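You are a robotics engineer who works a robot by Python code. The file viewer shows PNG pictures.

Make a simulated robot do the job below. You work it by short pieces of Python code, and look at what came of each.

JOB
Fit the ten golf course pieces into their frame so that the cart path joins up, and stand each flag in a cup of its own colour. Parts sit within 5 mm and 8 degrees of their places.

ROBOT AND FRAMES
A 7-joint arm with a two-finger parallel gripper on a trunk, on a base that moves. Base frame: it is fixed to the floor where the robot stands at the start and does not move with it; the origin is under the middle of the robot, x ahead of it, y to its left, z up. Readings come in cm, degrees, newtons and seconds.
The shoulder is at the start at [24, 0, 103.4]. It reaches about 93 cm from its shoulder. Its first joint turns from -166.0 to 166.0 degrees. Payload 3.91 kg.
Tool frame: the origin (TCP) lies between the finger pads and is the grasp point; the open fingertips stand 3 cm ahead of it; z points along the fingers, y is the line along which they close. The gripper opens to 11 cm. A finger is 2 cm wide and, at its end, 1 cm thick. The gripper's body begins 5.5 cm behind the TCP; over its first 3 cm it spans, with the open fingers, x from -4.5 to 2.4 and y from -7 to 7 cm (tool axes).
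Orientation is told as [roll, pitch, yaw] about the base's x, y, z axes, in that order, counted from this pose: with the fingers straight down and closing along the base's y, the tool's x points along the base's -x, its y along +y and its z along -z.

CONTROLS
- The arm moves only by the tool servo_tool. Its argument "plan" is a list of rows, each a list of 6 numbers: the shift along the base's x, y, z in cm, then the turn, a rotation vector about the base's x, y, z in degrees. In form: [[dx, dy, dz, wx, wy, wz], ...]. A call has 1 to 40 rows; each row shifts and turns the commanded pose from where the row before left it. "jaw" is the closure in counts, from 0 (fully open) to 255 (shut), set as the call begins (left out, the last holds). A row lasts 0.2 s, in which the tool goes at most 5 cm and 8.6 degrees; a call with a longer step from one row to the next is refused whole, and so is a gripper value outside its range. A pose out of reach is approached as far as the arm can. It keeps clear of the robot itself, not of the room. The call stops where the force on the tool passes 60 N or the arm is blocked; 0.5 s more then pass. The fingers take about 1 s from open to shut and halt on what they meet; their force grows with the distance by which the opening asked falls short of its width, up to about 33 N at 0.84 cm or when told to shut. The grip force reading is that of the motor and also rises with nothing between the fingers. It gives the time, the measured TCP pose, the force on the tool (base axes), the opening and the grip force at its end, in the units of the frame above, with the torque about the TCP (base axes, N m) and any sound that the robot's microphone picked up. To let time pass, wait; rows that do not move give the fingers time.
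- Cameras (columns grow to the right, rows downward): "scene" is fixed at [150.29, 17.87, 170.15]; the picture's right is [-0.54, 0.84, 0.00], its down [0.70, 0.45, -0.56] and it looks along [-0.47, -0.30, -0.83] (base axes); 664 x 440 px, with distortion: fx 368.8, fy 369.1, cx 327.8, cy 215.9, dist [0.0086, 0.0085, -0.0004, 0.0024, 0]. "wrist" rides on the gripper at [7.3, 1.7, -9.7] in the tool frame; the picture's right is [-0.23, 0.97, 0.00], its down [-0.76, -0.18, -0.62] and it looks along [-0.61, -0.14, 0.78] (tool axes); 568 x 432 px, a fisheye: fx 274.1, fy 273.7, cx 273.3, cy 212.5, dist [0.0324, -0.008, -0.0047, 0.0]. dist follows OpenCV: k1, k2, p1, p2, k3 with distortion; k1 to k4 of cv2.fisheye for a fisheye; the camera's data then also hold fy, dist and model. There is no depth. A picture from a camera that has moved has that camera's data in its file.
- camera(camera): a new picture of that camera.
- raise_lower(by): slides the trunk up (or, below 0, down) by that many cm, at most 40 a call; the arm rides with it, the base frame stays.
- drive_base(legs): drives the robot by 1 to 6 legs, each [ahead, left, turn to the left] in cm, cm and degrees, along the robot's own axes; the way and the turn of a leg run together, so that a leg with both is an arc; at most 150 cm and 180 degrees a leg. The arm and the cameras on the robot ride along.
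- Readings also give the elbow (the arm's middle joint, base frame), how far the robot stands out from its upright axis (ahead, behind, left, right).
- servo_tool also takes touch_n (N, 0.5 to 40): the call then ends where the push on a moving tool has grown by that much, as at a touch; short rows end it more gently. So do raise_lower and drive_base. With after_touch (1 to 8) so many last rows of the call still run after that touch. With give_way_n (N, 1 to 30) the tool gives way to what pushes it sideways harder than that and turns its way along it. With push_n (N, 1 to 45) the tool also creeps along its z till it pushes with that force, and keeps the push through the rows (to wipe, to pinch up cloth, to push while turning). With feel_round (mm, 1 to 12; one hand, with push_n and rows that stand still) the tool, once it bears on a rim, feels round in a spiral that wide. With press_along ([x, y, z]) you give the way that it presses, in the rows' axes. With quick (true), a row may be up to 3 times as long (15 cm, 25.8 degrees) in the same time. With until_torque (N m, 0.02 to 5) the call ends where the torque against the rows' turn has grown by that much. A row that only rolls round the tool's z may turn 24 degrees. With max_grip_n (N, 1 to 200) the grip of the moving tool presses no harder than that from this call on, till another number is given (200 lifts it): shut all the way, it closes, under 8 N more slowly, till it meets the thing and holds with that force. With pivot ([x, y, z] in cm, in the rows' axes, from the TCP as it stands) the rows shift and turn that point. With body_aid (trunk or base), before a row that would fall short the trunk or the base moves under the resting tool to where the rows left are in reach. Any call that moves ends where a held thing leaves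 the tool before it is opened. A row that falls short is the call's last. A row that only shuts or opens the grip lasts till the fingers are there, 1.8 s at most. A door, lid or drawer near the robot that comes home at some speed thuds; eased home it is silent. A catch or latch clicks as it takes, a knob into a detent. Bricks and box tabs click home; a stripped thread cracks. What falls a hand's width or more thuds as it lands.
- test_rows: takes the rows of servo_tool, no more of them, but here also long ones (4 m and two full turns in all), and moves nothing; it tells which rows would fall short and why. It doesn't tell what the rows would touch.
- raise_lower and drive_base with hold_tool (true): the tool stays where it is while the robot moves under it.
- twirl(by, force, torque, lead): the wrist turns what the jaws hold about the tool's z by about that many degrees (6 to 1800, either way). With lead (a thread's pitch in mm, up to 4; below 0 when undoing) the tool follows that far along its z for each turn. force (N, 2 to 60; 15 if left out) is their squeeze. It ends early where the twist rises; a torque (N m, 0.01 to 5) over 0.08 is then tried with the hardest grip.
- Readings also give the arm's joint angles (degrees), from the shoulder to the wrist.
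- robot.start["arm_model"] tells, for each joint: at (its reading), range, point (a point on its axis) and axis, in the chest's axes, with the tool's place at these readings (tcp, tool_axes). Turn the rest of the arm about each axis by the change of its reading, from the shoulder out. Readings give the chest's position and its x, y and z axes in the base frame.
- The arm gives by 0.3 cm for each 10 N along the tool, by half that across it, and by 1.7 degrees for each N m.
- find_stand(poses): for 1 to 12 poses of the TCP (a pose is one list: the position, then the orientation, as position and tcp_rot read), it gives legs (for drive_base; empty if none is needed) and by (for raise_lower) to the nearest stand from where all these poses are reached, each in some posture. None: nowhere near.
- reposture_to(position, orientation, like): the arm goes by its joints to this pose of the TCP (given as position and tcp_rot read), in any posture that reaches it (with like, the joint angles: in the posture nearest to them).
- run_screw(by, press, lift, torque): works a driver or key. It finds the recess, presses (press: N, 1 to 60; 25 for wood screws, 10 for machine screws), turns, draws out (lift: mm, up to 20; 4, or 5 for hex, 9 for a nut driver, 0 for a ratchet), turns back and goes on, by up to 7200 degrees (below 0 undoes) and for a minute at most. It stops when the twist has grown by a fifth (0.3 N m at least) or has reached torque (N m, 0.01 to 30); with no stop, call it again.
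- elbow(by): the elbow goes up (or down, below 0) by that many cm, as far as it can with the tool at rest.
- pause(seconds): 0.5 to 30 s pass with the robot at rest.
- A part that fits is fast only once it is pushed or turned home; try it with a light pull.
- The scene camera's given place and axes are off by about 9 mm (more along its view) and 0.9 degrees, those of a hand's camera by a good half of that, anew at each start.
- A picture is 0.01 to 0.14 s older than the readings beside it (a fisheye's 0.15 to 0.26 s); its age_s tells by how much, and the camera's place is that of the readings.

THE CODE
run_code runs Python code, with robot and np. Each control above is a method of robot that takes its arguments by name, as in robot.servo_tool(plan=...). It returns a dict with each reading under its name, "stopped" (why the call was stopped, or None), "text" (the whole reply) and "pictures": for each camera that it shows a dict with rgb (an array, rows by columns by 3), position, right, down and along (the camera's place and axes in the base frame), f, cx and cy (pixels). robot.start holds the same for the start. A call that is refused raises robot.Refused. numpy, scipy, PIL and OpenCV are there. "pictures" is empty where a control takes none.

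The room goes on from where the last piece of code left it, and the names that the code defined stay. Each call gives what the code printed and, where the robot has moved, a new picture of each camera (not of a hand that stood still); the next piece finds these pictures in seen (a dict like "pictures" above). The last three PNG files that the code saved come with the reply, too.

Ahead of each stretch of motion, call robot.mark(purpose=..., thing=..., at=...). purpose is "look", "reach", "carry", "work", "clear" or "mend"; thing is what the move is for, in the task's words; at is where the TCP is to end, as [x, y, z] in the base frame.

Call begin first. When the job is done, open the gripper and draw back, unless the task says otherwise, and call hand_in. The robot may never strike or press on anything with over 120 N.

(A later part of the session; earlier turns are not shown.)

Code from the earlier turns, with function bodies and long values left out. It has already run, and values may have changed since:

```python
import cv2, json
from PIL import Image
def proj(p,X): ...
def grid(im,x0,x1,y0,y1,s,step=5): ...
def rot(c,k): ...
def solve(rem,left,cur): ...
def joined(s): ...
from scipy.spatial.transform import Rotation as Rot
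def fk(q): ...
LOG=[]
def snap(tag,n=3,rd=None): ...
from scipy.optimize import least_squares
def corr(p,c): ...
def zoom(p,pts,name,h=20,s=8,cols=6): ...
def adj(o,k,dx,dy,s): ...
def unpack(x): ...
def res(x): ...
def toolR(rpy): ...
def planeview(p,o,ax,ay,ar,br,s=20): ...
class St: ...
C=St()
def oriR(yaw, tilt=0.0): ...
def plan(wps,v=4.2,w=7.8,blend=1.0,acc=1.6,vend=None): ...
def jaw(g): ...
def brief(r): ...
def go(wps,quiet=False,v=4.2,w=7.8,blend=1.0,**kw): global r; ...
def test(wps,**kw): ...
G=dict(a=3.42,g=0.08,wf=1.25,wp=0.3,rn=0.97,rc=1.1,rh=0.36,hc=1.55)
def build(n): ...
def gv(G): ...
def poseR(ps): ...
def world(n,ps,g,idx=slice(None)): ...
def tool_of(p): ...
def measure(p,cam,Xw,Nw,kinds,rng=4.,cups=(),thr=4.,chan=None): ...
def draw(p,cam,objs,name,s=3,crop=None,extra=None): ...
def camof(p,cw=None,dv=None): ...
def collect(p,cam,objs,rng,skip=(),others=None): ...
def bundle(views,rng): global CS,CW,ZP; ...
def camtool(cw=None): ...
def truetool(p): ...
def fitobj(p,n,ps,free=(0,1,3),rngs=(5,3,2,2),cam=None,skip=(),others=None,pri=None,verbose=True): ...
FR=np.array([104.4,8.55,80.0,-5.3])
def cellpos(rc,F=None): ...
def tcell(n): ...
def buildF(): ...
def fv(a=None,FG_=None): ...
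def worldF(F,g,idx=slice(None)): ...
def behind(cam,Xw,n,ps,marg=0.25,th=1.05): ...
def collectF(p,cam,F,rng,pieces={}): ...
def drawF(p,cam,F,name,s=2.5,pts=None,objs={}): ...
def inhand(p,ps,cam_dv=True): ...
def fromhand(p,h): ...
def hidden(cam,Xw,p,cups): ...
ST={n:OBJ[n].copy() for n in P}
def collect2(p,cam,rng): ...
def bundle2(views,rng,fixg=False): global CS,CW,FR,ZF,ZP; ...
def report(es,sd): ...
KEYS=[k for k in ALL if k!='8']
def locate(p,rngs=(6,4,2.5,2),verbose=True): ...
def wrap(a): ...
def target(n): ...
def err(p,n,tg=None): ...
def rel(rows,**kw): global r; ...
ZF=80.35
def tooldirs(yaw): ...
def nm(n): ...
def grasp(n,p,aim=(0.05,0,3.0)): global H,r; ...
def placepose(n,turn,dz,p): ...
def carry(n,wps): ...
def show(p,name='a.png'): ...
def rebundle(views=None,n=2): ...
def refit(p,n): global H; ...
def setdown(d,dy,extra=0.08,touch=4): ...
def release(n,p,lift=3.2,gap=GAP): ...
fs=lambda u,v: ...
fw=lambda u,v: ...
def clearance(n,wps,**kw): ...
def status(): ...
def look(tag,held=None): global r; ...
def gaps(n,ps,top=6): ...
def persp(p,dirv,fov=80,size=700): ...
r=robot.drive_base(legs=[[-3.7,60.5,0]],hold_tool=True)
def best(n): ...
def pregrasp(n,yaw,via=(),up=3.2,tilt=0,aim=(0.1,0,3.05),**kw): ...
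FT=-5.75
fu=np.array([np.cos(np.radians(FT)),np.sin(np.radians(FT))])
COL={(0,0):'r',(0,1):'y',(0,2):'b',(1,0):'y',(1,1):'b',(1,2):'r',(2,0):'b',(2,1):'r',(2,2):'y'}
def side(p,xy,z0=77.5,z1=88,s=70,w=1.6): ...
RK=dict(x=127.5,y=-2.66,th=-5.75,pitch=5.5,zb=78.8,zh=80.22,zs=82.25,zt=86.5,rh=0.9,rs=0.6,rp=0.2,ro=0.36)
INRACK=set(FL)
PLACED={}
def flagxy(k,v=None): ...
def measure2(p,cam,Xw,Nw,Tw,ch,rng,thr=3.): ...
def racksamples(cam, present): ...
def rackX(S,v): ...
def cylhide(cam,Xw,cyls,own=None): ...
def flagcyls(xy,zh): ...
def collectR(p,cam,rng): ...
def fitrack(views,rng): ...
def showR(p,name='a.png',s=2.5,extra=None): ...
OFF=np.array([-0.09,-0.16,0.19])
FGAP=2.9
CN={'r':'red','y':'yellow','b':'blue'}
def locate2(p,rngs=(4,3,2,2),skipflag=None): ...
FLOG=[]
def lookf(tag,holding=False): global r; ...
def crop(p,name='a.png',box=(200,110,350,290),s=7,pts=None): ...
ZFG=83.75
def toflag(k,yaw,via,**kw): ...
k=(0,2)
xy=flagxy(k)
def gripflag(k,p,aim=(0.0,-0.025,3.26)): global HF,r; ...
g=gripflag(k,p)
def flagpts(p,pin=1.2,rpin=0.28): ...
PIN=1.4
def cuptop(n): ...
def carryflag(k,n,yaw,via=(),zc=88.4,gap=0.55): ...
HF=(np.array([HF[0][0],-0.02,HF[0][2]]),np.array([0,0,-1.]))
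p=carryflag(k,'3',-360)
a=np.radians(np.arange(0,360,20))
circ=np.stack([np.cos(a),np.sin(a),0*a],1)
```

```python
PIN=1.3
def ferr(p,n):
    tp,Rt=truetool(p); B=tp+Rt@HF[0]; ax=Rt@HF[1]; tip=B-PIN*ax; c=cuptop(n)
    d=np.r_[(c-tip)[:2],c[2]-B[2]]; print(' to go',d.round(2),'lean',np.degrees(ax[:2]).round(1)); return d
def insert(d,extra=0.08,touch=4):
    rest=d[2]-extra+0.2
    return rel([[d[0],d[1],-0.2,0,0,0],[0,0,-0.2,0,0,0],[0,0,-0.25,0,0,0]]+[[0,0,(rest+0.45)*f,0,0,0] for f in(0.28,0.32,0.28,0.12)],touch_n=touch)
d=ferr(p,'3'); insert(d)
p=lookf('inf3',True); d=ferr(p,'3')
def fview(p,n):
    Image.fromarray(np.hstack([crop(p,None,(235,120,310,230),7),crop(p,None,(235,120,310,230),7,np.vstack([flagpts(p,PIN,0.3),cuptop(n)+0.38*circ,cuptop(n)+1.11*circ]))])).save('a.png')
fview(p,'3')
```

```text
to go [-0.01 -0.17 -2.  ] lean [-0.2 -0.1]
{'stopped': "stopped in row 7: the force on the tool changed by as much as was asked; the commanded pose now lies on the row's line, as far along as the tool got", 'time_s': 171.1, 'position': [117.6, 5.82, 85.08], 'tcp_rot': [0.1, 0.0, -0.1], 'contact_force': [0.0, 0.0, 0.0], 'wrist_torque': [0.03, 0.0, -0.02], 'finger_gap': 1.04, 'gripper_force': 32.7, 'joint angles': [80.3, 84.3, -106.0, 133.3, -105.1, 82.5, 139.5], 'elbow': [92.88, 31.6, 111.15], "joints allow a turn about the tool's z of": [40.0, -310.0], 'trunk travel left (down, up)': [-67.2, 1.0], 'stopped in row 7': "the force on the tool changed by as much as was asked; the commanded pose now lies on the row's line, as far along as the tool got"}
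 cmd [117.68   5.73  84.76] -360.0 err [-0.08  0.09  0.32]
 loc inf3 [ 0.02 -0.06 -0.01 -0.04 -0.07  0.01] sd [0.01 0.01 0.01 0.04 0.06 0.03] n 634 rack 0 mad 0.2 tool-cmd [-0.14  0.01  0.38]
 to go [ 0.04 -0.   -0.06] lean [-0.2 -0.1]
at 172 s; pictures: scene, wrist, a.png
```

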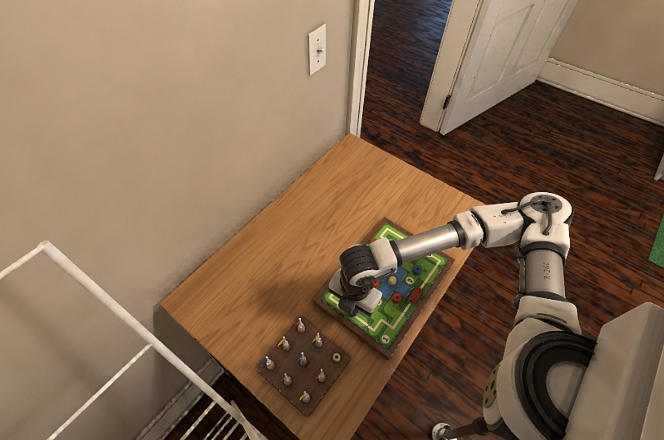

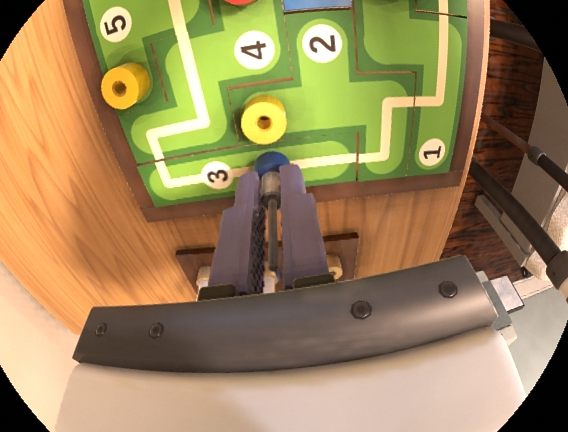

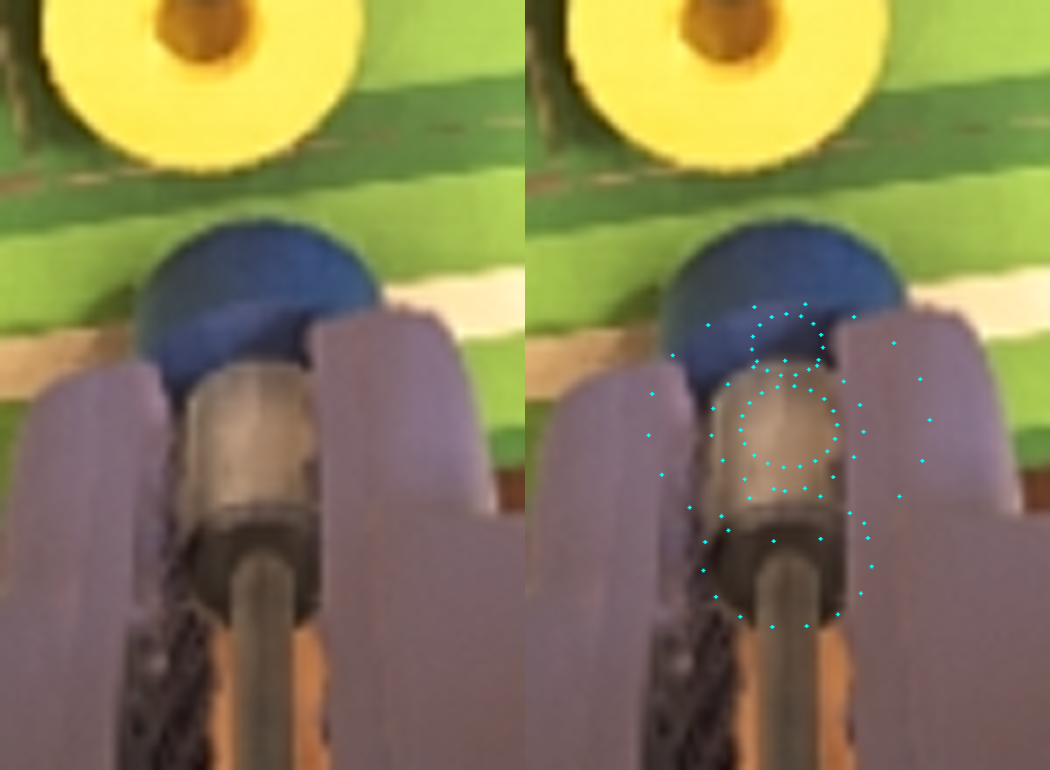

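```python
from scipy.spatial import cKDTree
def flagcloud(xy,zb,dirv):
    pts=[np.r_[xy,zb+h] for h in np.arange(0,6.2,0.3)]
    pts+=[np.r_[xy+t*dirv,zb+5.1+s*(0.9-0.38*t)] for t in np.arange(0.3,2.4,0.3) for s in(-1,0,1)]
    return np.array(pts)
def handclear(wps,gap,held=False,ignore=(),**kw):
    ob=[flagcloud(flagxy(k),RK['zh'],fu) for k in INRACK if k not in ignore]+[flagcloud(ST[n+'f'][:2],ZF+1.5,PLACED[n]) for n in PLACED if n not in ignore]
    if not ob: return
    tree=cKDTree(np.vstack(ob)); pts=[]
    for z in np.arange(-5.5,3,0.4):
        th=1.0 if z>0.2 else(1.5 if z>-2.8 else 2.2); w=1.0 if z>-2.8 else 1.5
        pts+=[(x,s*(gap/2+y),z) for x in np.linspace(-w,w,5) for y in(0,th/2,th) for s in(1,-1)]
    pts+=[(x,y,-5.3) for x in np.arange(-4.5,2.6,0.7) for y in np.arange(-7,7.1,0.7)]
    if held: pts+=[(0,0,z) for z in np.arange(-3,4.6,0.3)]+[(-t,0.1*t,-1.9+s*(0.9-0.38*t)) for t in np.arange(0.3,2.4,0.3) for s in(-1,0,1)]
    pts=np.array(pts); rows,_=plan(wps,**kw); p=C.p+OFF; R=C.R; worst=(99,None)
    for row in rows:
        for s in range(8):
            p=p+np.array(row[:3])/8; R=Rot.from_rotvec(np.radians(row[3:])/8).as_matrix()@R
            dd=tree.query(pts@R.T+p)[0].min()
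            if dd<worst[0]: worst=(round(float(dd),2),p.round(1))
    print(' nearest standing flag (axis)',worst); return worst[0]
def releaseflag(k,n,p,z=91.6):
    if r['stopped']: C.p[2]=truetool(p)[0][2]-0.22
    a=np.radians(FT+C.yaw-GY); PLACED[n]=np.array([np.cos(a),np.sin(a)]); L=z-C.p[2]
    robot.mark(purpose='clear',thing=CN[COL[k]]+' flag',at=[float(C.p[0]),float(C.p[1]),z])
    rows=[[0]*6]+[[0,0,float(L*f),0,0,0] for f in(0.2,0.45,0.35)]
    rr=robot.servo_tool(plan=rows,jaw=jaw(FGAP)); C.p[2]=z; print(' released',rr['stopped'],rr['finger_gap'],rr['contact_force'],rr.get('sound'))
def toflag(k,yaw,zc=92.3,**kw):
    xy=flagxy(k)-OFF[:2]; robot.mark(purpose='reach',thing=CN[COL[k]]+' flag',at=[float(xy[0]),float(xy[1]),ZFG])
    dv=xy-C.p[:2]; m=C.p[:2]+dv/np.linalg.norm(dv)*2
    wps=[(m[0],m[1],zc,C.yaw,0),(xy[0],xy[1],zc,yaw,0),(xy[0],xy[1],86.0,yaw,0)]
    test(wps); assert handclear(wps,FGAP)>0.7
    go(wps,**kw); p=lookf('pre%d%d'%k); tp,Rt=truetool(p)
    print(' flag in tool',((np.r_[flagxy(k),RK['zh']]-tp)@Rt).round(2)); return p
GY=-360
releaseflag(k,'3',p)
OFF=np.array([-0.08,-0.03,0.24])
k=(0,1); p=toflag(k,-360)
```

```text
released None 2.83 [0.4, -1.1, -0.5] None
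6 every row is in reach
 nearest standing flag (axis) (1.34, array([128. ,   2.8,  87.3]))
{'stopped': None, 'time_s': 175.0, 'position': [128.07, 2.89, 86.12], 'tcp_rot': [0.2, 0.0, -0.1], 'contact_force': [0.5, -0.1, 0.4], 'wrist_torque': [0.0, 0.0, 0.02], 'finger_gap': 2.83, 'gripper_force': 0.0, 'joint angles': [61.4, 83.7, -103.5, 131.7, -103.6, 84.2, 156.4], 'elbow': [96.76, 20.4, 110.82], "joints allow a turn about the tool's z of": [20.0, -330.0], 'trunk travel left (down, up)': [-67.2, 1.0]}
 cmd [128.11   2.82  86.  ] -360.0 err [-0.04  0.07  0.12]
 loc pre01 [-0.06  0.07  0.03  0.06 -0.03 -0.04] sd [0.01 0.01 0.02 0.08 0.08 0.06] n 217 rack 199 mad 0.19 tool-cmd [-0.09  0.05  0.23]
 flag in tool [ 0.01 -0.1   5.74]
at 175 s; pictures: scene, wrist
```

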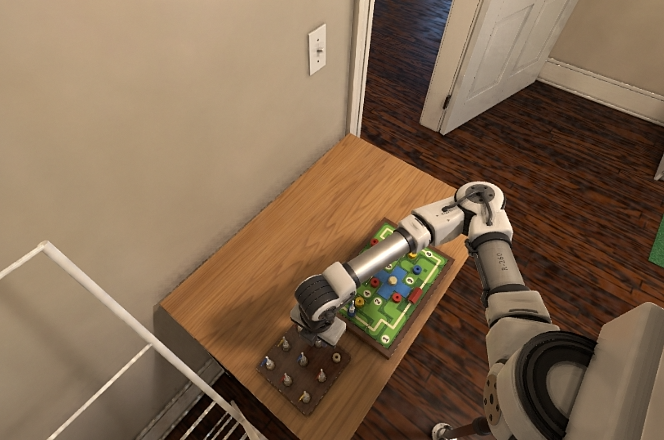

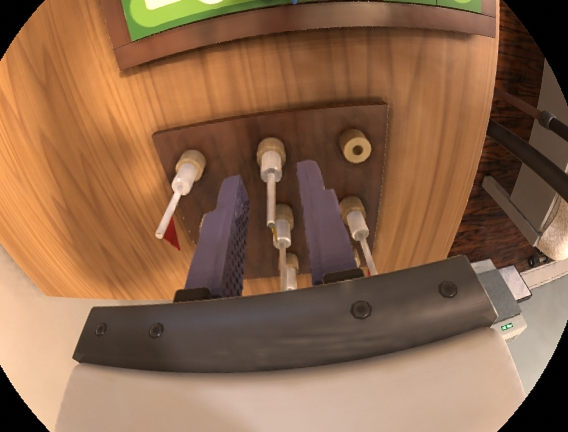

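```python
def handclear(wps,gap,held=False,ignore=(),**kw):
    ob=[flagcloud(flagxy(k),RK['zh'],fu) for k in INRACK if k not in ignore]+[flagcloud(ST[n+'f'][:2],ZF+1.5,PLACED[n]) for n in PLACED if n not in ignore]
    tree=cKDTree(np.vstack(ob)); pts=[]
    for z in np.arange(-5.5,3,0.4):
        th=1.0 if z>0.2 else(1.5 if z>-2.8 else 2.2); w=1.0 if z>-2.8 else 1.5
        pts+=[(x,s*(gap/2+y),z) for x in np.linspace(-w,w,5) for y in(0,th/2,th) for s in(1,-1)]
    pts+=[(x,y,-5.3) for x in np.arange(-4.5,2.6,0.7) for y in np.arange(-7,7.1,0.7)]
    if held: pts+=[(0,0,z) for z in np.arange(-3,4.6,0.3)]+[(-t,0.1*t,-1.9+s*(0.9-0.38*t)) for t in np.arange(0.3,2.4,0.3) for s in(-1,0,1)]
    pts=np.array(pts); rows,_=plan(wps,**kw); p=C.p+OFF; pf=p.copy(); R=C.R; worst=(99,None)
    for row in rows+[[0]*6]*3:
        for s in range(8):
            p=p+np.array(row[:3])/8; pf=pf+(p-pf)*0.025/0.15; R=Rot.from_rotvec(np.radians(row[3:])/8).as_matrix()@R
            for q in(p,pf):     # as planned, and with corners cut by lag
                dd=tree.query(pts@R.T+q)[0].min()
                if dd<worst[0]: worst=(round(float(dd),2),q.round(1))
    print(' nearest standing flag (axis)',worst); return worst[0]
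def carrywps(n,yaw,via=(),zc=88.4,gap=0.5):
    c=cuptop(n); Rt=oriR(yaw); e=c+[0,0,PIN+gap]-Rt@HF[0]-OFF
    return [(C.p[0],C.p[1],zc,C.yaw,0)]+list(via)+[(e[0],e[1],via[-1][2] if via else zc,yaw,0),(e[0],e[1],e[2],yaw,0)]
def carryflag(k,n,wps,v=3.2):
    e=wps[-1]; test(wps,v=v); assert handclear(wps,1.05,True,v=v)>0.7
    robot.mark(purpose='carry',thing=CN[COL[k]]+' flag',at=[float(e[0]),float(e[1]),85.0])
    go(wps,v=v); p=lookf('hoverf'+n,True); fview(p,n); return p
_gf=gripflag
def gripflag(k,p):
    global HF,GY
    g=_gf(k,p); GY=C.yaw; assert 0.9<r['finger_gap']<1.25
    HF=(np.array([HF[0][0],-0.02,HF[0][2]]),np.array([HF[1][0],0,1.])); return g
g=gripflag(k,p)
wps=carrywps('2',-360,zc=94.2); p=carryflag(k,'2',wps); d=ferr(p,'2')
```

```text
force [0.0, 0.1, 0.3]
 gap 1.04 33.1 [0.18, 0.04, -0.11]
 loc grip01 [-0.02  0.08 -0.    0.02 -0.03 -0.11] sd [0.01 0.01 0.01 0.08 0.08 0.06] n 169 rack 154 mad 0.22 tool-cmd [-0.05 -0.01  0.23]
 flag in hand [0.05 0.03 3.26] [-0.004  0.004 -1.   ]
12 every row is in reach
 nearest standing flag (axis) (1.43, array([114.3,   6.1,  86.9]))
{'stopped': None, 'time_s': 180.4, 'position': [114.29, 5.97, 86.72], 'tcp_rot': [0.1, 0.0, -0.1], 'contact_force': [-0.2, 0.2, -0.4], 'wrist_torque': [-0.06, 0.04, 0.01], 'finger_gap': 1.03, 'gripper_force': 33.2, 'joint angles': [85.4, 84.0, -103.6, 132.4, -103.4, 84.2, 133.1], 'elbow': [92.29, 34.39, 111.81], "joints allow a turn about the tool's z of": [40.0, -300.0], 'trunk travel left (down, up)': [-67.2, 1.0]}
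 cmd [114.39   6.14  86.68] -360.0 err [-0.1  -0.17  0.04]
 loc hoverf2 [-0.01  0.   -0.   -0.03 -0.08  0.  ] sd [0.01 0.01 0.01 0.04 0.05 0.03] n 774 rack 0 mad 0.16 tool-cmd [-0.11 -0.03  0.12]
 to go [ 0.03 -0.01 -1.68] lean [0.4 0.1]
at 181 s; pictures: scene, wrist, a.png
```

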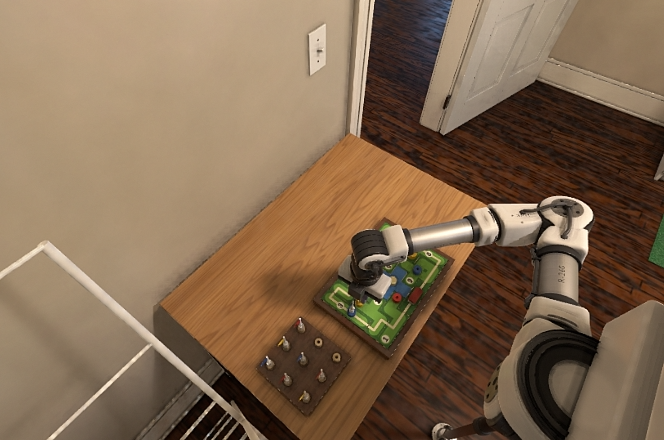

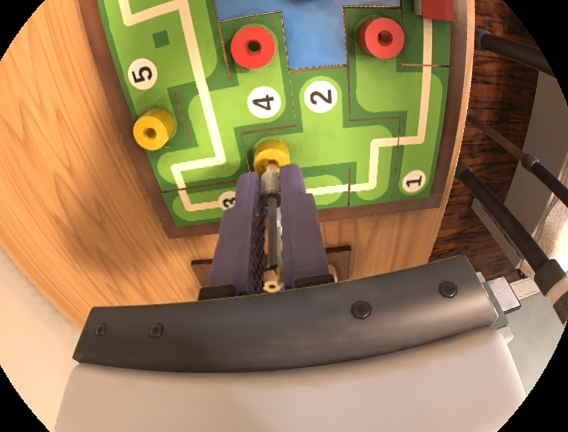

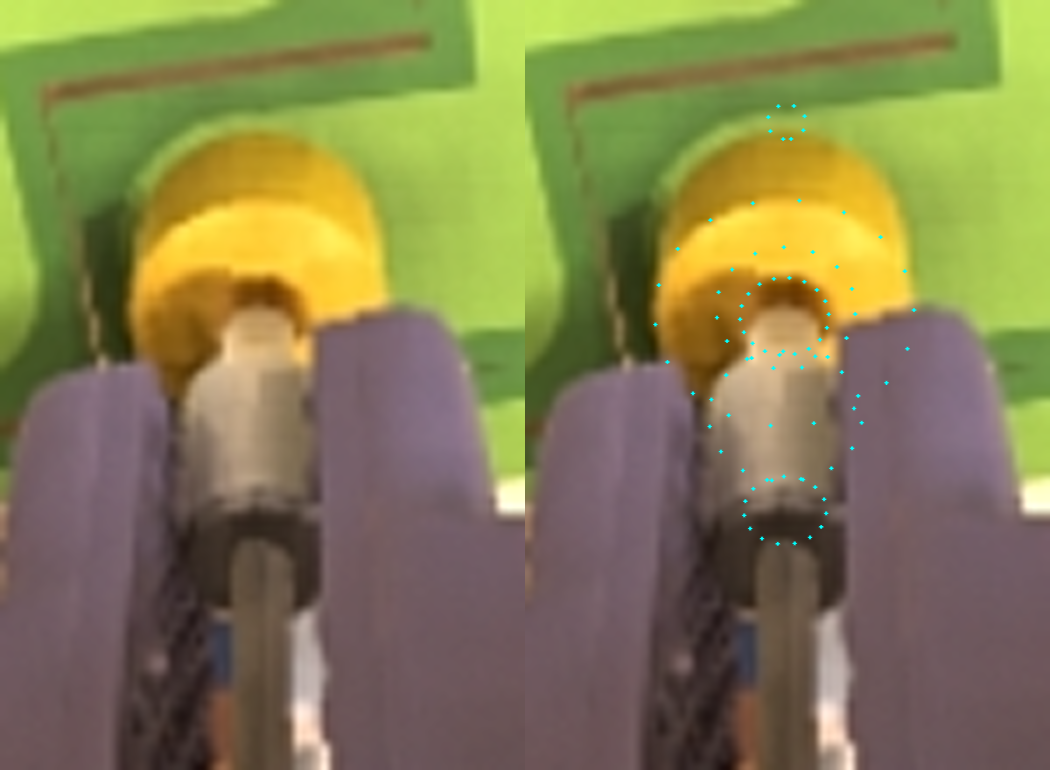

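```python
def gripflag(k,p):
    global HF,GY
    g=_gf(k,p); GY=C.yaw; assert 0.9<r['finger_gap']<1.25
    HF=(np.array([HF[0][0],-0.02,HF[0][2]]),np.array([HF[1][0],0,-1.])); return g
HF=(HF[0],np.array([HF[1][0],0,-1.]))
def seat(n,p):
    d=ferr(p,n); insert(d+[0.02,0,0],extra=0.05)
    p=lookf('inf'+n,True); d=ferr(p,n); fview(p,n); return p,d
p,d=seat('2',p)
```

```text
to go [ 0.02 -0.01 -1.68] lean [ 0.1 -0.1]
{'stopped': None, 'time_s': 182.6, 'position': [114.49, 6.13, 84.97], 'tcp_rot': [0.1, 0.0, -0.1], 'contact_force': [0.9, 0.1, -0.6], 'wrist_torque': [0.01, -0.02, -0.02], 'finger_gap': 1.03, 'gripper_force': 32.6, 'joint angles': [85.1, 83.0, -105.9, 131.6, -105.7, 83.0, 133.1], 'elbow': [92.52, 34.6, 110.64], "joints allow a turn about the tool's z of": [40.0, -310.0], 'trunk travel left (down, up)': [-67.8, 0.4]}
 cmd [114.43   6.13  84.95] -360.0 err [0.06 0.   0.02]
 loc inf2 [-0.08  0.02 -0.    0.03 -0.09 -0.07] sd [0.01 0.01 0.01 0.04 0.05 0.03] n 747 rack 2 mad 0.18 tool-cmd [-0.11 -0.03  0.22]
 to go [-0.01  0.   -0.05] lean [ 0.  -0.1]
at 183 s; pictures: scene, wrist, a.png
```

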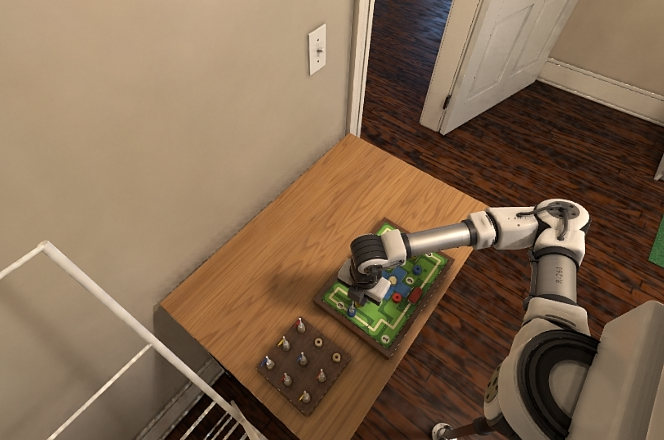

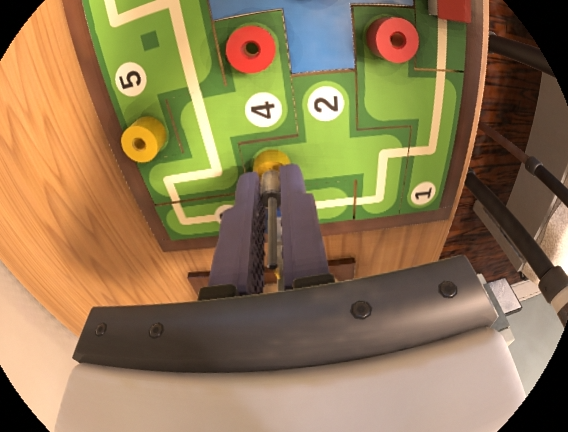

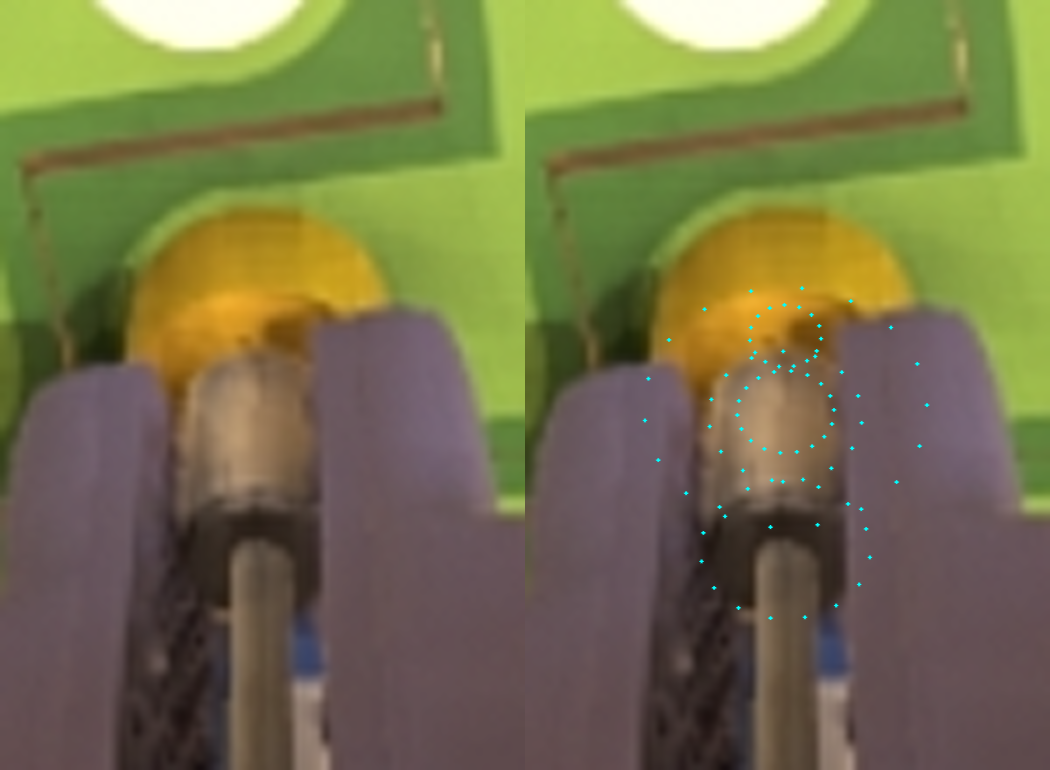

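```python
def toflag(k,yaw,zc=92.6,v=3.4,**kw):
    xy=flagxy(k)-OFF[:2]; robot.mark(purpose='reach',thing=CN[COL[k]]+' flag',at=[float(xy[0]),float(xy[1]),ZFG])
    dv=xy-C.p[:2]; m=C.p[:2]+dv/np.linalg.norm(dv)*2
    wps=[(m[0],m[1],zc,C.yaw,0),(xy[0],xy[1],zc,yaw,0),(xy[0],xy[1],86.0,yaw,0)]
    test(wps,v=v); assert handclear(wps,FGAP,v=v)>0.8
    go(wps,v=v,quiet=True,**kw); assert not r['stopped'],r['stopped']
    p=lookf('pre%d%d'%k); tp,Rt=truetool(p); cur=(np.r_[flagxy(k),RK['zh']]-tp)@Rt
    print(' flag in tool',cur.round(2)); assert np.hypot(*cur[:2])<0.5; return p
releaseflag(k,'2',p)
OFF=np.array([-0.09,-0.02,0.2])
k=(0,0); p=toflag(k,-360); g=gripflag(k,p)
wps=carrywps('7',-360,zc=88.6); p=carryflag(k,'7',wps,v=3.8); d=ferr(p,'7')
```

```text
released None 2.81 [0.2, 0.1, 0.4] None
9 every row is in reach
 nearest standing flag (axis) (1.26, array([127.3,  -2.6,  89.3]))
 loc pre00 [0.07 0.04 0.06 0.05 0.   0.01] sd [0.01 0.01 0.02 0.07 0.08 0.06] n 272 rack 272 mad 0.19 tool-cmd [-0.03  0.03  0.21]
 flag in tool [ 0.07 -0.07  5.72]
 force [-0.2, -0.2, 0.2]
 gap 1.05 33.1 [0.16, -0.13, 0.21]
 loc grip00 [ 0.08 -0.02  0.08 -0.01  0.04  0.13] sd [0.02 0.01 0.03 0.09 0.09 0.08] n 177 rack 177 mad 0.26 tool-cmd [0.02 0.04 0.2 ]
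 flag in hand [ 0.05 -0.04  3.25] [-0.002  0.004 -1.   ]
12 every row is in reach
 nearest standing flag (axis) (2.79, array([127.4,  -2.7,  83.8]))
{'stopped': None, 'time_s': 192.3, 'position': [96.91, 0.87, 86.76], 'tcp_rot': [0.2, 0.0, -0.1], 'contact_force': [-0.3, 0.2, -0.9], 'wrist_torque': [-0.02, -0.03, 0.01], 'finger_gap': 1.05, 'gripper_force': 32.9, 'joint angles': [88.1, 87.1, -99.8, 106.2, -95.4, 81.6, 103.4], 'elbow': [91.79, 36.0, 112.95], "joints allow a turn about the tool's z of": [70.0, -270.0], 'trunk travel left (down, up)': [-67.0, 1.2]}
 cmd [96.87  0.85 86.71] -360.0 err [0.04 0.02 0.05]
 loc hoverf7 [-0.15  0.01  0.02 -0.04 -0.1  -0.  ] sd [0.01 0.01 0.01 0.05 0.05 0.03] n 829 rack 0 mad 0.19 tool-cmd [-0.01 -0.02  0.2 ]
 to go [-0.1  -0.01 -1.8 ] lean [-0.1 -0.1]
at 193 s; pictures: scene, wrist, a.png
```

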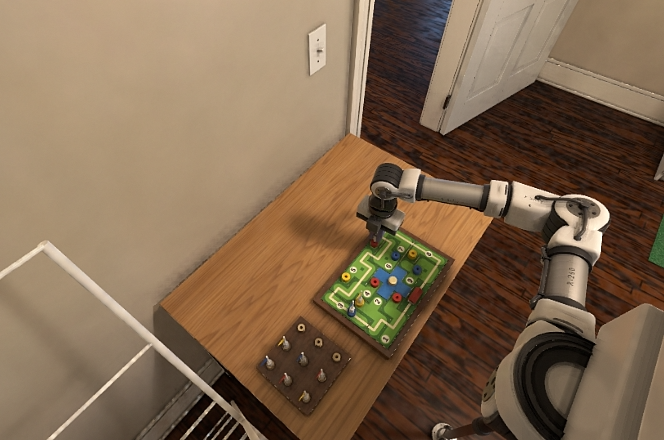

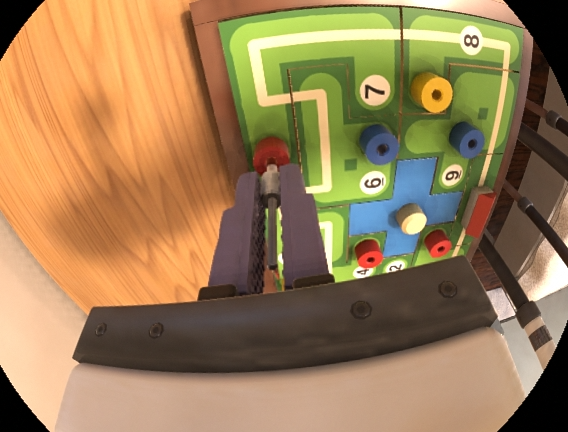

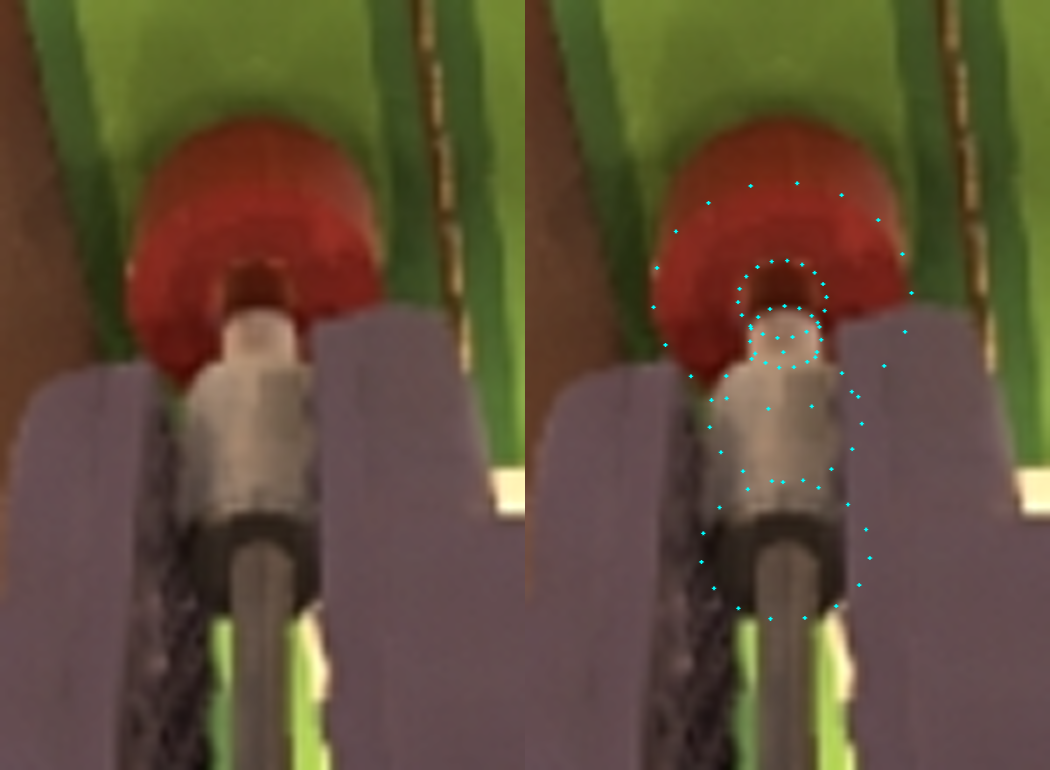

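```python
def seat(n,p,bias=0.0):
    d=ferr(p,n); insert(d+[bias,0,0],extra=0.05)
    p=lookf('inf'+n,True); d=ferr(p,n); fview(p,n); return p,d
p,d=seat('7',p)
```

```text
to go [-0.1  -0.01 -1.8 ] lean [-0.1 -0.1]
{'stopped': "stopped in row 7: the force on the tool changed by as much as was asked; the commanded pose now lies on the row's line, as far along as the tool got", 'time_s': 195.0, 'position': [96.87, 0.92, 85.11], 'tcp_rot': [0.1, 0.0, -0.1], 'contact_force': [-0.5, 0.4, 1.0], 'wrist_torque': [0.02, -0.02, 0.02], 'finger_gap': 1.05, 'gripper_force': 33.0, 'joint angles': [87.8, 85.9, -101.4, 105.3, -96.9, 80.3, 103.2], 'elbow': [92.0, 36.2, 112.06], "joints allow a turn about the tool's z of": [70.0, -270.0], 'trunk travel left (down, up)': [-66.9, 1.3], 'stopped in row 7': "the force on the tool changed by as much as was asked; the commanded pose now lies on the row's line, as far along as the tool got"}
 cmd [96.78  0.84 84.86] -360.0 err [0.09 0.08 0.25]
 loc inf7 [ 0.04 -0.14  0.07 -0.06 -0.11  0.02] sd [0.01 0.01 0.01 0.05 0.06 0.03] n 699 rack 0 mad 0.22 tool-cmd [-0.03 -0.04  0.31]
 to go [ 0.02  0.02 -0.06] lean [-0.1 -0.1]
at 195 s; pictures: scene, wrist, a.png
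```

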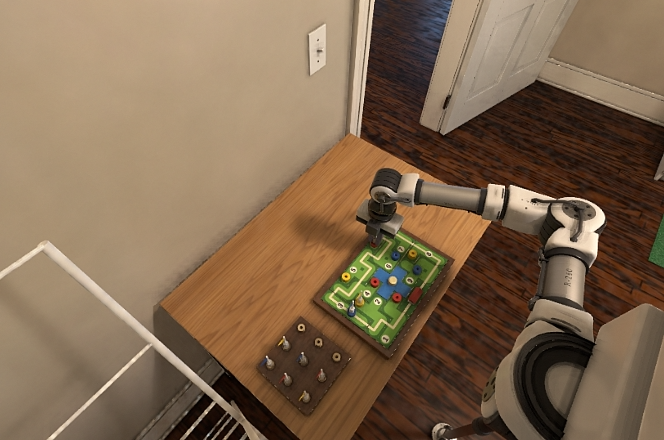

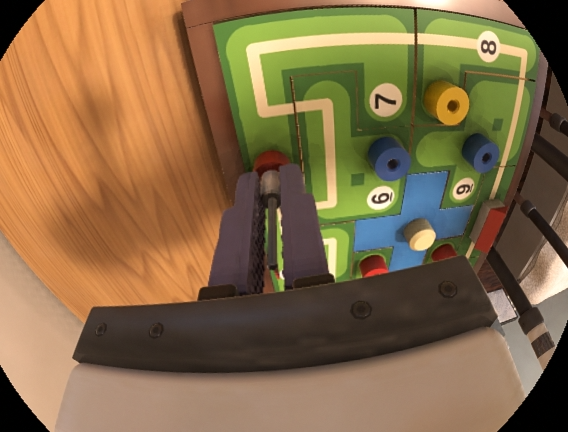

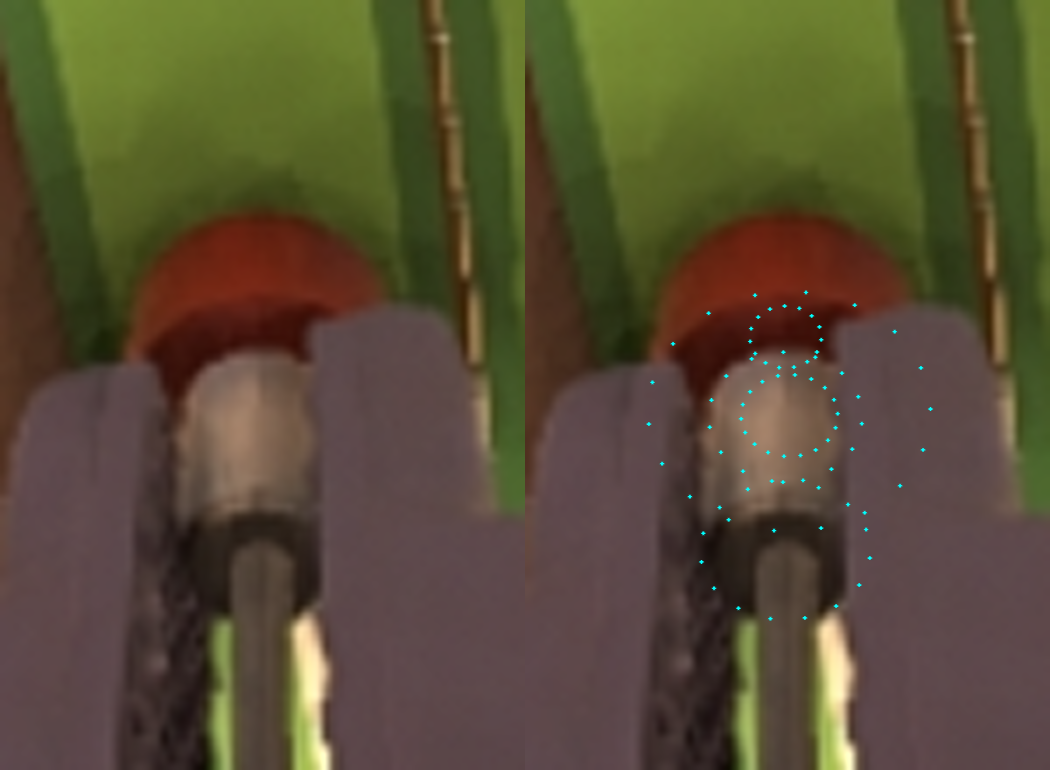

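```python
assert abs(d[2])<0.15
releaseflag(k,'7',p)
k=(1,0); p=toflag(k,-360,zc=92.2); g=gripflag(k,p)
wps=carrywps('5',-360,zc=88.6); p=carryflag(k,'5',wps,v=3.8); d=ferr(p,'5')
```

```text
released None 2.83 [0.0, -0.2, 0.5] None
15 every row is in reach
 nearest standing flag (axis) (1.34, array([132.7,  -3.2,  89. ]))
 loc pre10 [ 0.18  0.1   0.19  0.05 -0.03  0.06] sd [0.01 0.01 0.02 0.07 0.08 0.04] n 361 rack 361 mad 0.21 tool-cmd [0.06 0.07 0.32]
 flag in tool [ 0.16 -0.11  5.83]
 force [0.4, -0.4, -1.1]
 gap 1.04 33.0 [0.11, -0.12, 0.15]
 loc grip10 [-0.02  0.09  0.17  0.03  0.05  0.08] sd [0.01 0.01 0.02 0.08 0.07 0.04] n 309 rack 309 mad 0.22 tool-cmd [0.03 0.02 0.26]
 flag in hand [-0.03  0.03  3.2 ] [-0.003  0.003 -1.   ]
10 every row is in reach
 nearest standing flag (axis) (2.48, array([132.8,  -3.3,  83.6]))
{'stopped': None, 'time_s': 205.6, 'position': [110.21, -0.25, 86.75], 'tcp_rot': [0.1, 0.0, -0.1], 'contact_force': [0.0, 0.5, 0.3], 'wrist_torque': [-0.02, 0.01, -0.02], 'finger_gap': 1.04, 'gripper_force': 33.6, 'joint angles': [79.0, 90.2, -101.9, 119.1, -95.5, 79.5, 125.3], 'elbow': [92.96, 30.54, 114.3], "joints allow a turn about the tool's z of": [50.0, -290.0], 'trunk travel left (down, up)': [-66.9, 1.3]}
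 cmd [110.33  -0.31  86.65] -360.0 err [-0.12  0.06  0.1 ]
 loc hoverf5 [-0.11 -0.05  0.07 -0.13 -0.   -0.06] sd [0.01 0.01 0.01 0.05 0.05 0.03] n 706 rack 0 mad 0.16 tool-cmd [-0.04 -0.05  0.21]
 to go [-0.06  0.02 -1.81] lean [ 0.  -0.1]
at 206 s; pictures: scene, wrist, a.png
```

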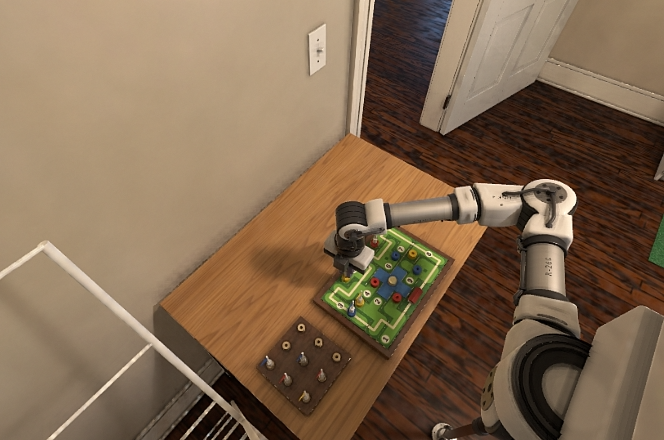

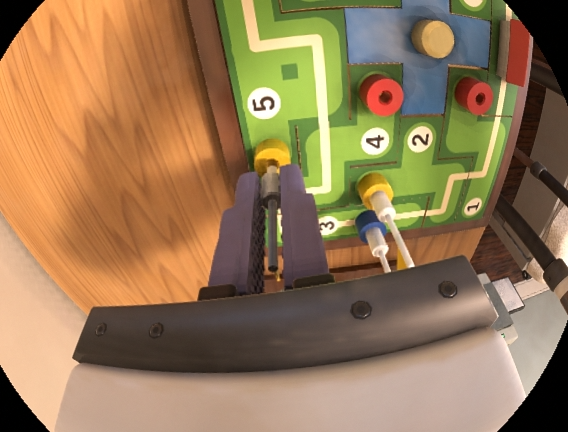

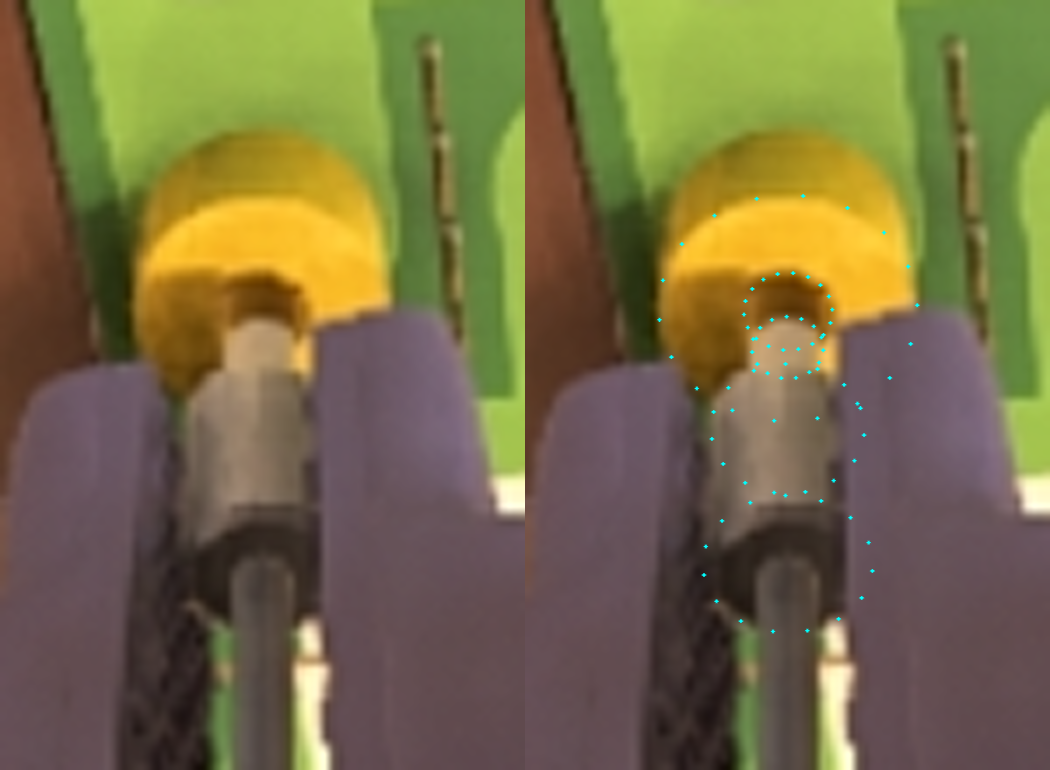

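```python
p,d=seat('5',p)
assert abs(d[2])<0.15
releaseflag(k,'5',p)
OFF=np.array([-0.05,-0.02,0.22])
k=(1,2); p=toflag(k,-358); g=gripflag(k,p)
wps=carrywps('1',-358,zc=88.6); p=carryflag(k,'1',wps,v=3.8); d=ferr(p,'1')
```

```text
to go [-0.06  0.02 -1.81] lean [ 0.  -0.1]
{'stopped': "stopped in row 7: the force on the tool changed by as much as was asked; the commanded pose now lies on the row's line, as far along as the tool got", 'time_s': 208.1, 'position': [110.24, -0.31, 85.02], 'tcp_rot': [0.1, -0.1, -0.1], 'contact_force': [0.3, -0.3, 0.7], 'wrist_torque': [0.03, 0.0, 0.02], 'finger_gap': 1.04, 'gripper_force': 33.0, 'joint angles': [78.6, 89.0, -103.9, 118.5, -97.4, 78.3, 125.5], 'elbow': [92.82, 30.3, 113.35], "joints allow a turn about the tool's z of": [60.0, -290.0], 'trunk travel left (down, up)': [-66.3, 2.0], 'stopped in row 7': "the force on the tool changed by as much as was asked; the commanded pose now lies on the row's line, as far along as the tool got"}
 cmd [110.26  -0.29  84.79] -360.0 err [-0.02 -0.02  0.23]
 loc inf5 [ 0.01  0.07 -0.02 -0.01 -0.01 -0.09] sd [0.01 0.01 0.01 0.05 0.05 0.03] n 670 rack 0 mad 0.16 tool-cmd [-0.05 -0.03  0.34]
 to go [ 0.01 -0.02 -0.07] lean [-0. -0.]
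 released None 2.85 [0.7, -0.1, -0.4] None
12 every row is in reach
 nearest standing flag (axis) (1.3, array([134.1,   7.7,  88.4]))
 loc pre12 [-0.    0.11  0.21 -0.03  0.02 -0.  ] sd [0.01 0.01 0.02 0.08 0.08 0.04] n 324 rack 324 mad 0.2 tool-cmd [-0.04  0.03  0.3 ]
 flag in tool [ 0.02 -0.05  5.81]
 force [-0.7, 0.1, -1.0]
 gap 1.02 32.8 [-0.04, -0.07, -0.07]
 loc grip12 [-0.08  0.11  0.07  0.02  0.04  0.15] sd [0.01 0.01 0.02 0.08 0.08 0.05] n 259 rack 259 mad 0.24 tool-cmd [-0.    0.03  0.27]
 flag in hand [ 0.04 -0.03  3.24] [-0.001  0.003 -1.   ]
11 every row is in reach
 nearest standing flag (axis) (2.52, array([134. ,   7.7,  83.7]))
{'stopped': None, 'time_s': 218.7, 'position': [108.21, 13.52, 86.74], 'tcp_rot': [0.1, -0.1, 1.5], 'contact_force': [-0.3, -1.0, -1.1], 'wrist_torque': [-0.01, -0.02, 0.01], 'finger_gap': 1.02, 'gripper_force': 32.9, 'joint angles': [100.7, 98.5, -107.9, 138.5, -97.7, 71.9, 120.8], 'elbow': [92.89, 44.22, 119.0], "joints allow a turn about the tool's z of": [50.0, -290.0], 'trunk travel left (down, up)': [-66.3, 2.0]}
 cmd [108.17  13.54  86.68] -358.0 err [ 0.04 -0.02  0.06]
 loc hoverf1 [ 0.08 -0.01 -0.   -0.04 -0.03 -0.05] sd [0.01 0.01 0.01 0.05 0.04 0.03] n 866 rack 0 mad 0.18 tool-cmd [-0.06  0.02  0.18]
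 to go [ 0.   -0.05 -1.76] lean [-0.1 -0.2]
at 219 s; pictures: scene, wrist, a.png
```

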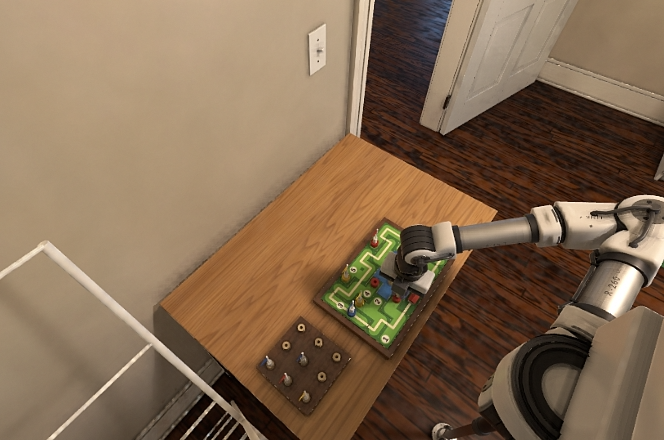

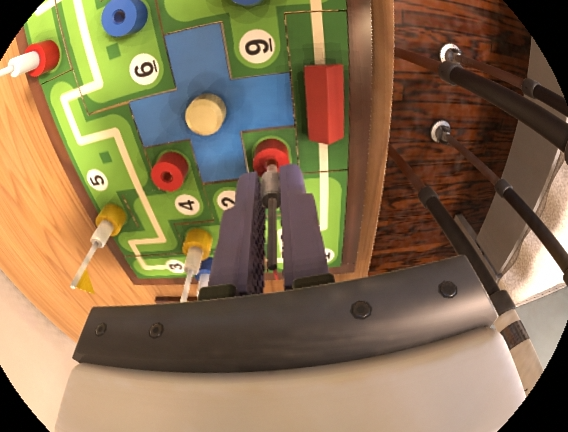

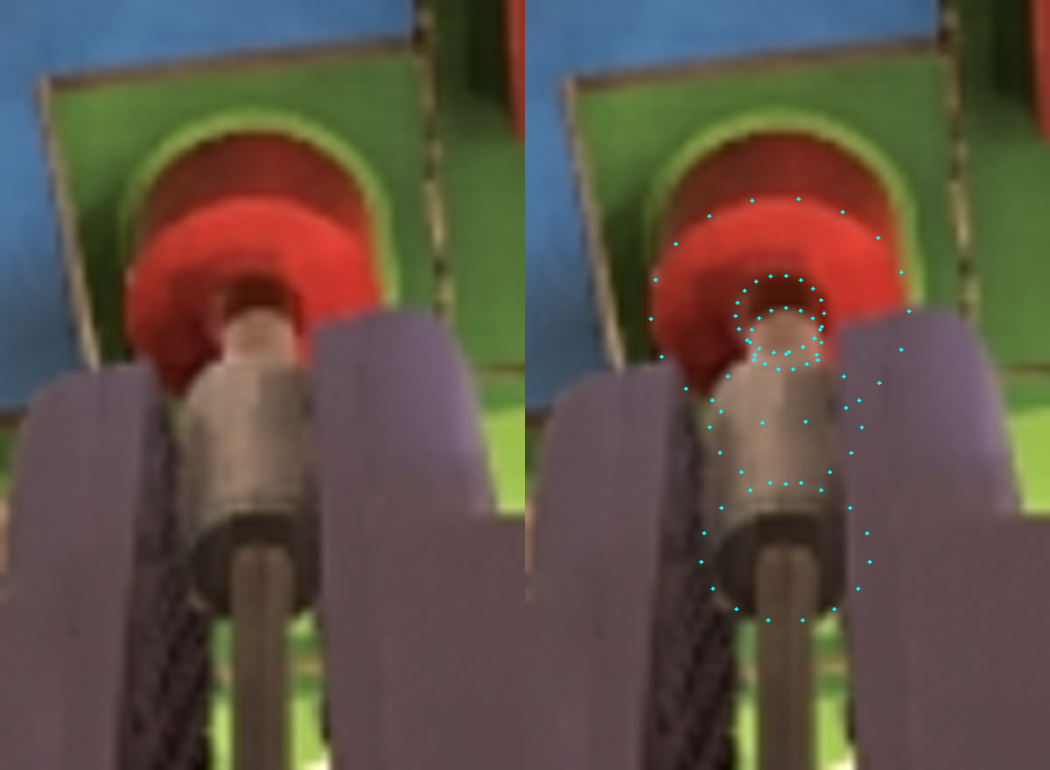

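```python
p,d=seat('1',p)
assert abs(d[2])<0.15
FGAP=2.2; releaseflag(k,'1',p); FGAP=2.9
k=(1,1); p=toflag(k,-360,jaw=jaw(FGAP)); g=gripflag(k,p)
wps=carrywps('9',-360,zc=94.2); p=carryflag(k,'9',wps,v=3.6); d=ferr(p,'9')
```

```text
to go [ 0.   -0.05 -1.76] lean [-0.1 -0.2]
{'stopped': "stopped in row 7: the force on the tool changed by as much as was asked; the commanded pose now lies on the row's line, as far along as the tool got", 'time_s': 221.5, 'position': [108.11, 13.44, 85.07], 'tcp_rot': [0.1, 0.0, 1.5], 'contact_force': [-0.8, 0.5, 0.6], 'wrist_torque': [0.0, -0.04, -0.01], 'finger_gap': 1.02, 'gripper_force': 33.0, 'joint angles': [99.9, 97.1, -110.6, 137.7, -100.6, 71.1, 121.3], 'elbow': [92.59, 43.63, 118.2], "joints allow a turn about the tool's z of": [50.0, -290.0], 'trunk travel left (down, up)': [-66.2, 2.0], 'stopped in row 7': "the force on the tool changed by as much as was asked; the commanded pose now lies on the row's line, as far along as the tool got"}
 cmd [108.17  13.49  84.87] -358.0 err [-0.06 -0.05  0.2 ]
 loc inf1 [ 0.05 -0.09 -0.04  0.01  0.    0.08] sd [0.01 0.01 0.01 0.05 0.04 0.03] n 807 rack 0 mad 0.2 tool-cmd [-0.1   0.01  0.25]
 to go [ 0.04  0.01 -0.03] lean [-0.1 -0.1]
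 released None 2.25 [0.0, 0.2, 0.6] None
12 every row is in reach
 nearest standing flag (axis) (1.28, array([133.3,   2.3,  89.3]))
 loc pre11 [ 0.04  0.01 -0.01  0.02 -0.02 -0.03] sd [0.01 0.01 0.01 0.08 0.09 0.05] n 284 rack 284 mad 0.19 tool-cmd [-0.04  0.09  0.28]
 flag in tool [ 0.04 -0.13  5.79]
 force [0.0, -0.2, 0.1]
 gap 1.05 33.0 [-0.42, 0.06, 0.09]
 loc grip11 [ 0.02  0.07  0.01 -0.01 -0.    0.08] sd [0.01 0.01 0.01 0.08 0.08 0.04] n 251 rack 251 mad 0.2 tool-cmd [-0.02  0.05  0.28]
 flag in hand [0.02 0.01 3.26] [-0.004  0.005 -1.   ]
18 every row is in reach
 nearest standing flag (axis) (2.59, array([133.5,   2.1,  83.7]))
{'stopped': None, 'time_s': 233.2, 'position': [98.05, 14.47, 86.8], 'tcp_rot': [0.3, -0.3, -0.5], 'contact_force': [-0.3, -0.1, 0.5], 'wrist_torque': [0.0, 0.04, 0.0], 'finger_gap': 1.05, 'gripper_force': 32.9, 'joint angles': [108.4, 95.7, -105.7, 126.5, -94.5, 74.2, 102.9], 'elbow': [94.12, 48.8, 117.43], "joints allow a turn about the tool's z of": [70.0, -270.0], 'trunk travel left (down, up)': [-66.2, 2.0]}
 cmd [97.98 14.48 86.7 ] -360.0 err [ 0.07 -0.01  0.1 ]
 loc hoverf9 [ 0.03  0.05 -0.02 -0.08 -0.04  0.03] sd [0.01 0.01 0.01 0.05 0.05 0.03] n 863 rack 0 mad 0.14 tool-cmd [0.02 0.01 0.14]
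 to go [-0.09 -0.05 -1.72] lean [-0.  -0.2]
at 234 s; pictures: scene, wrist, a.png
```

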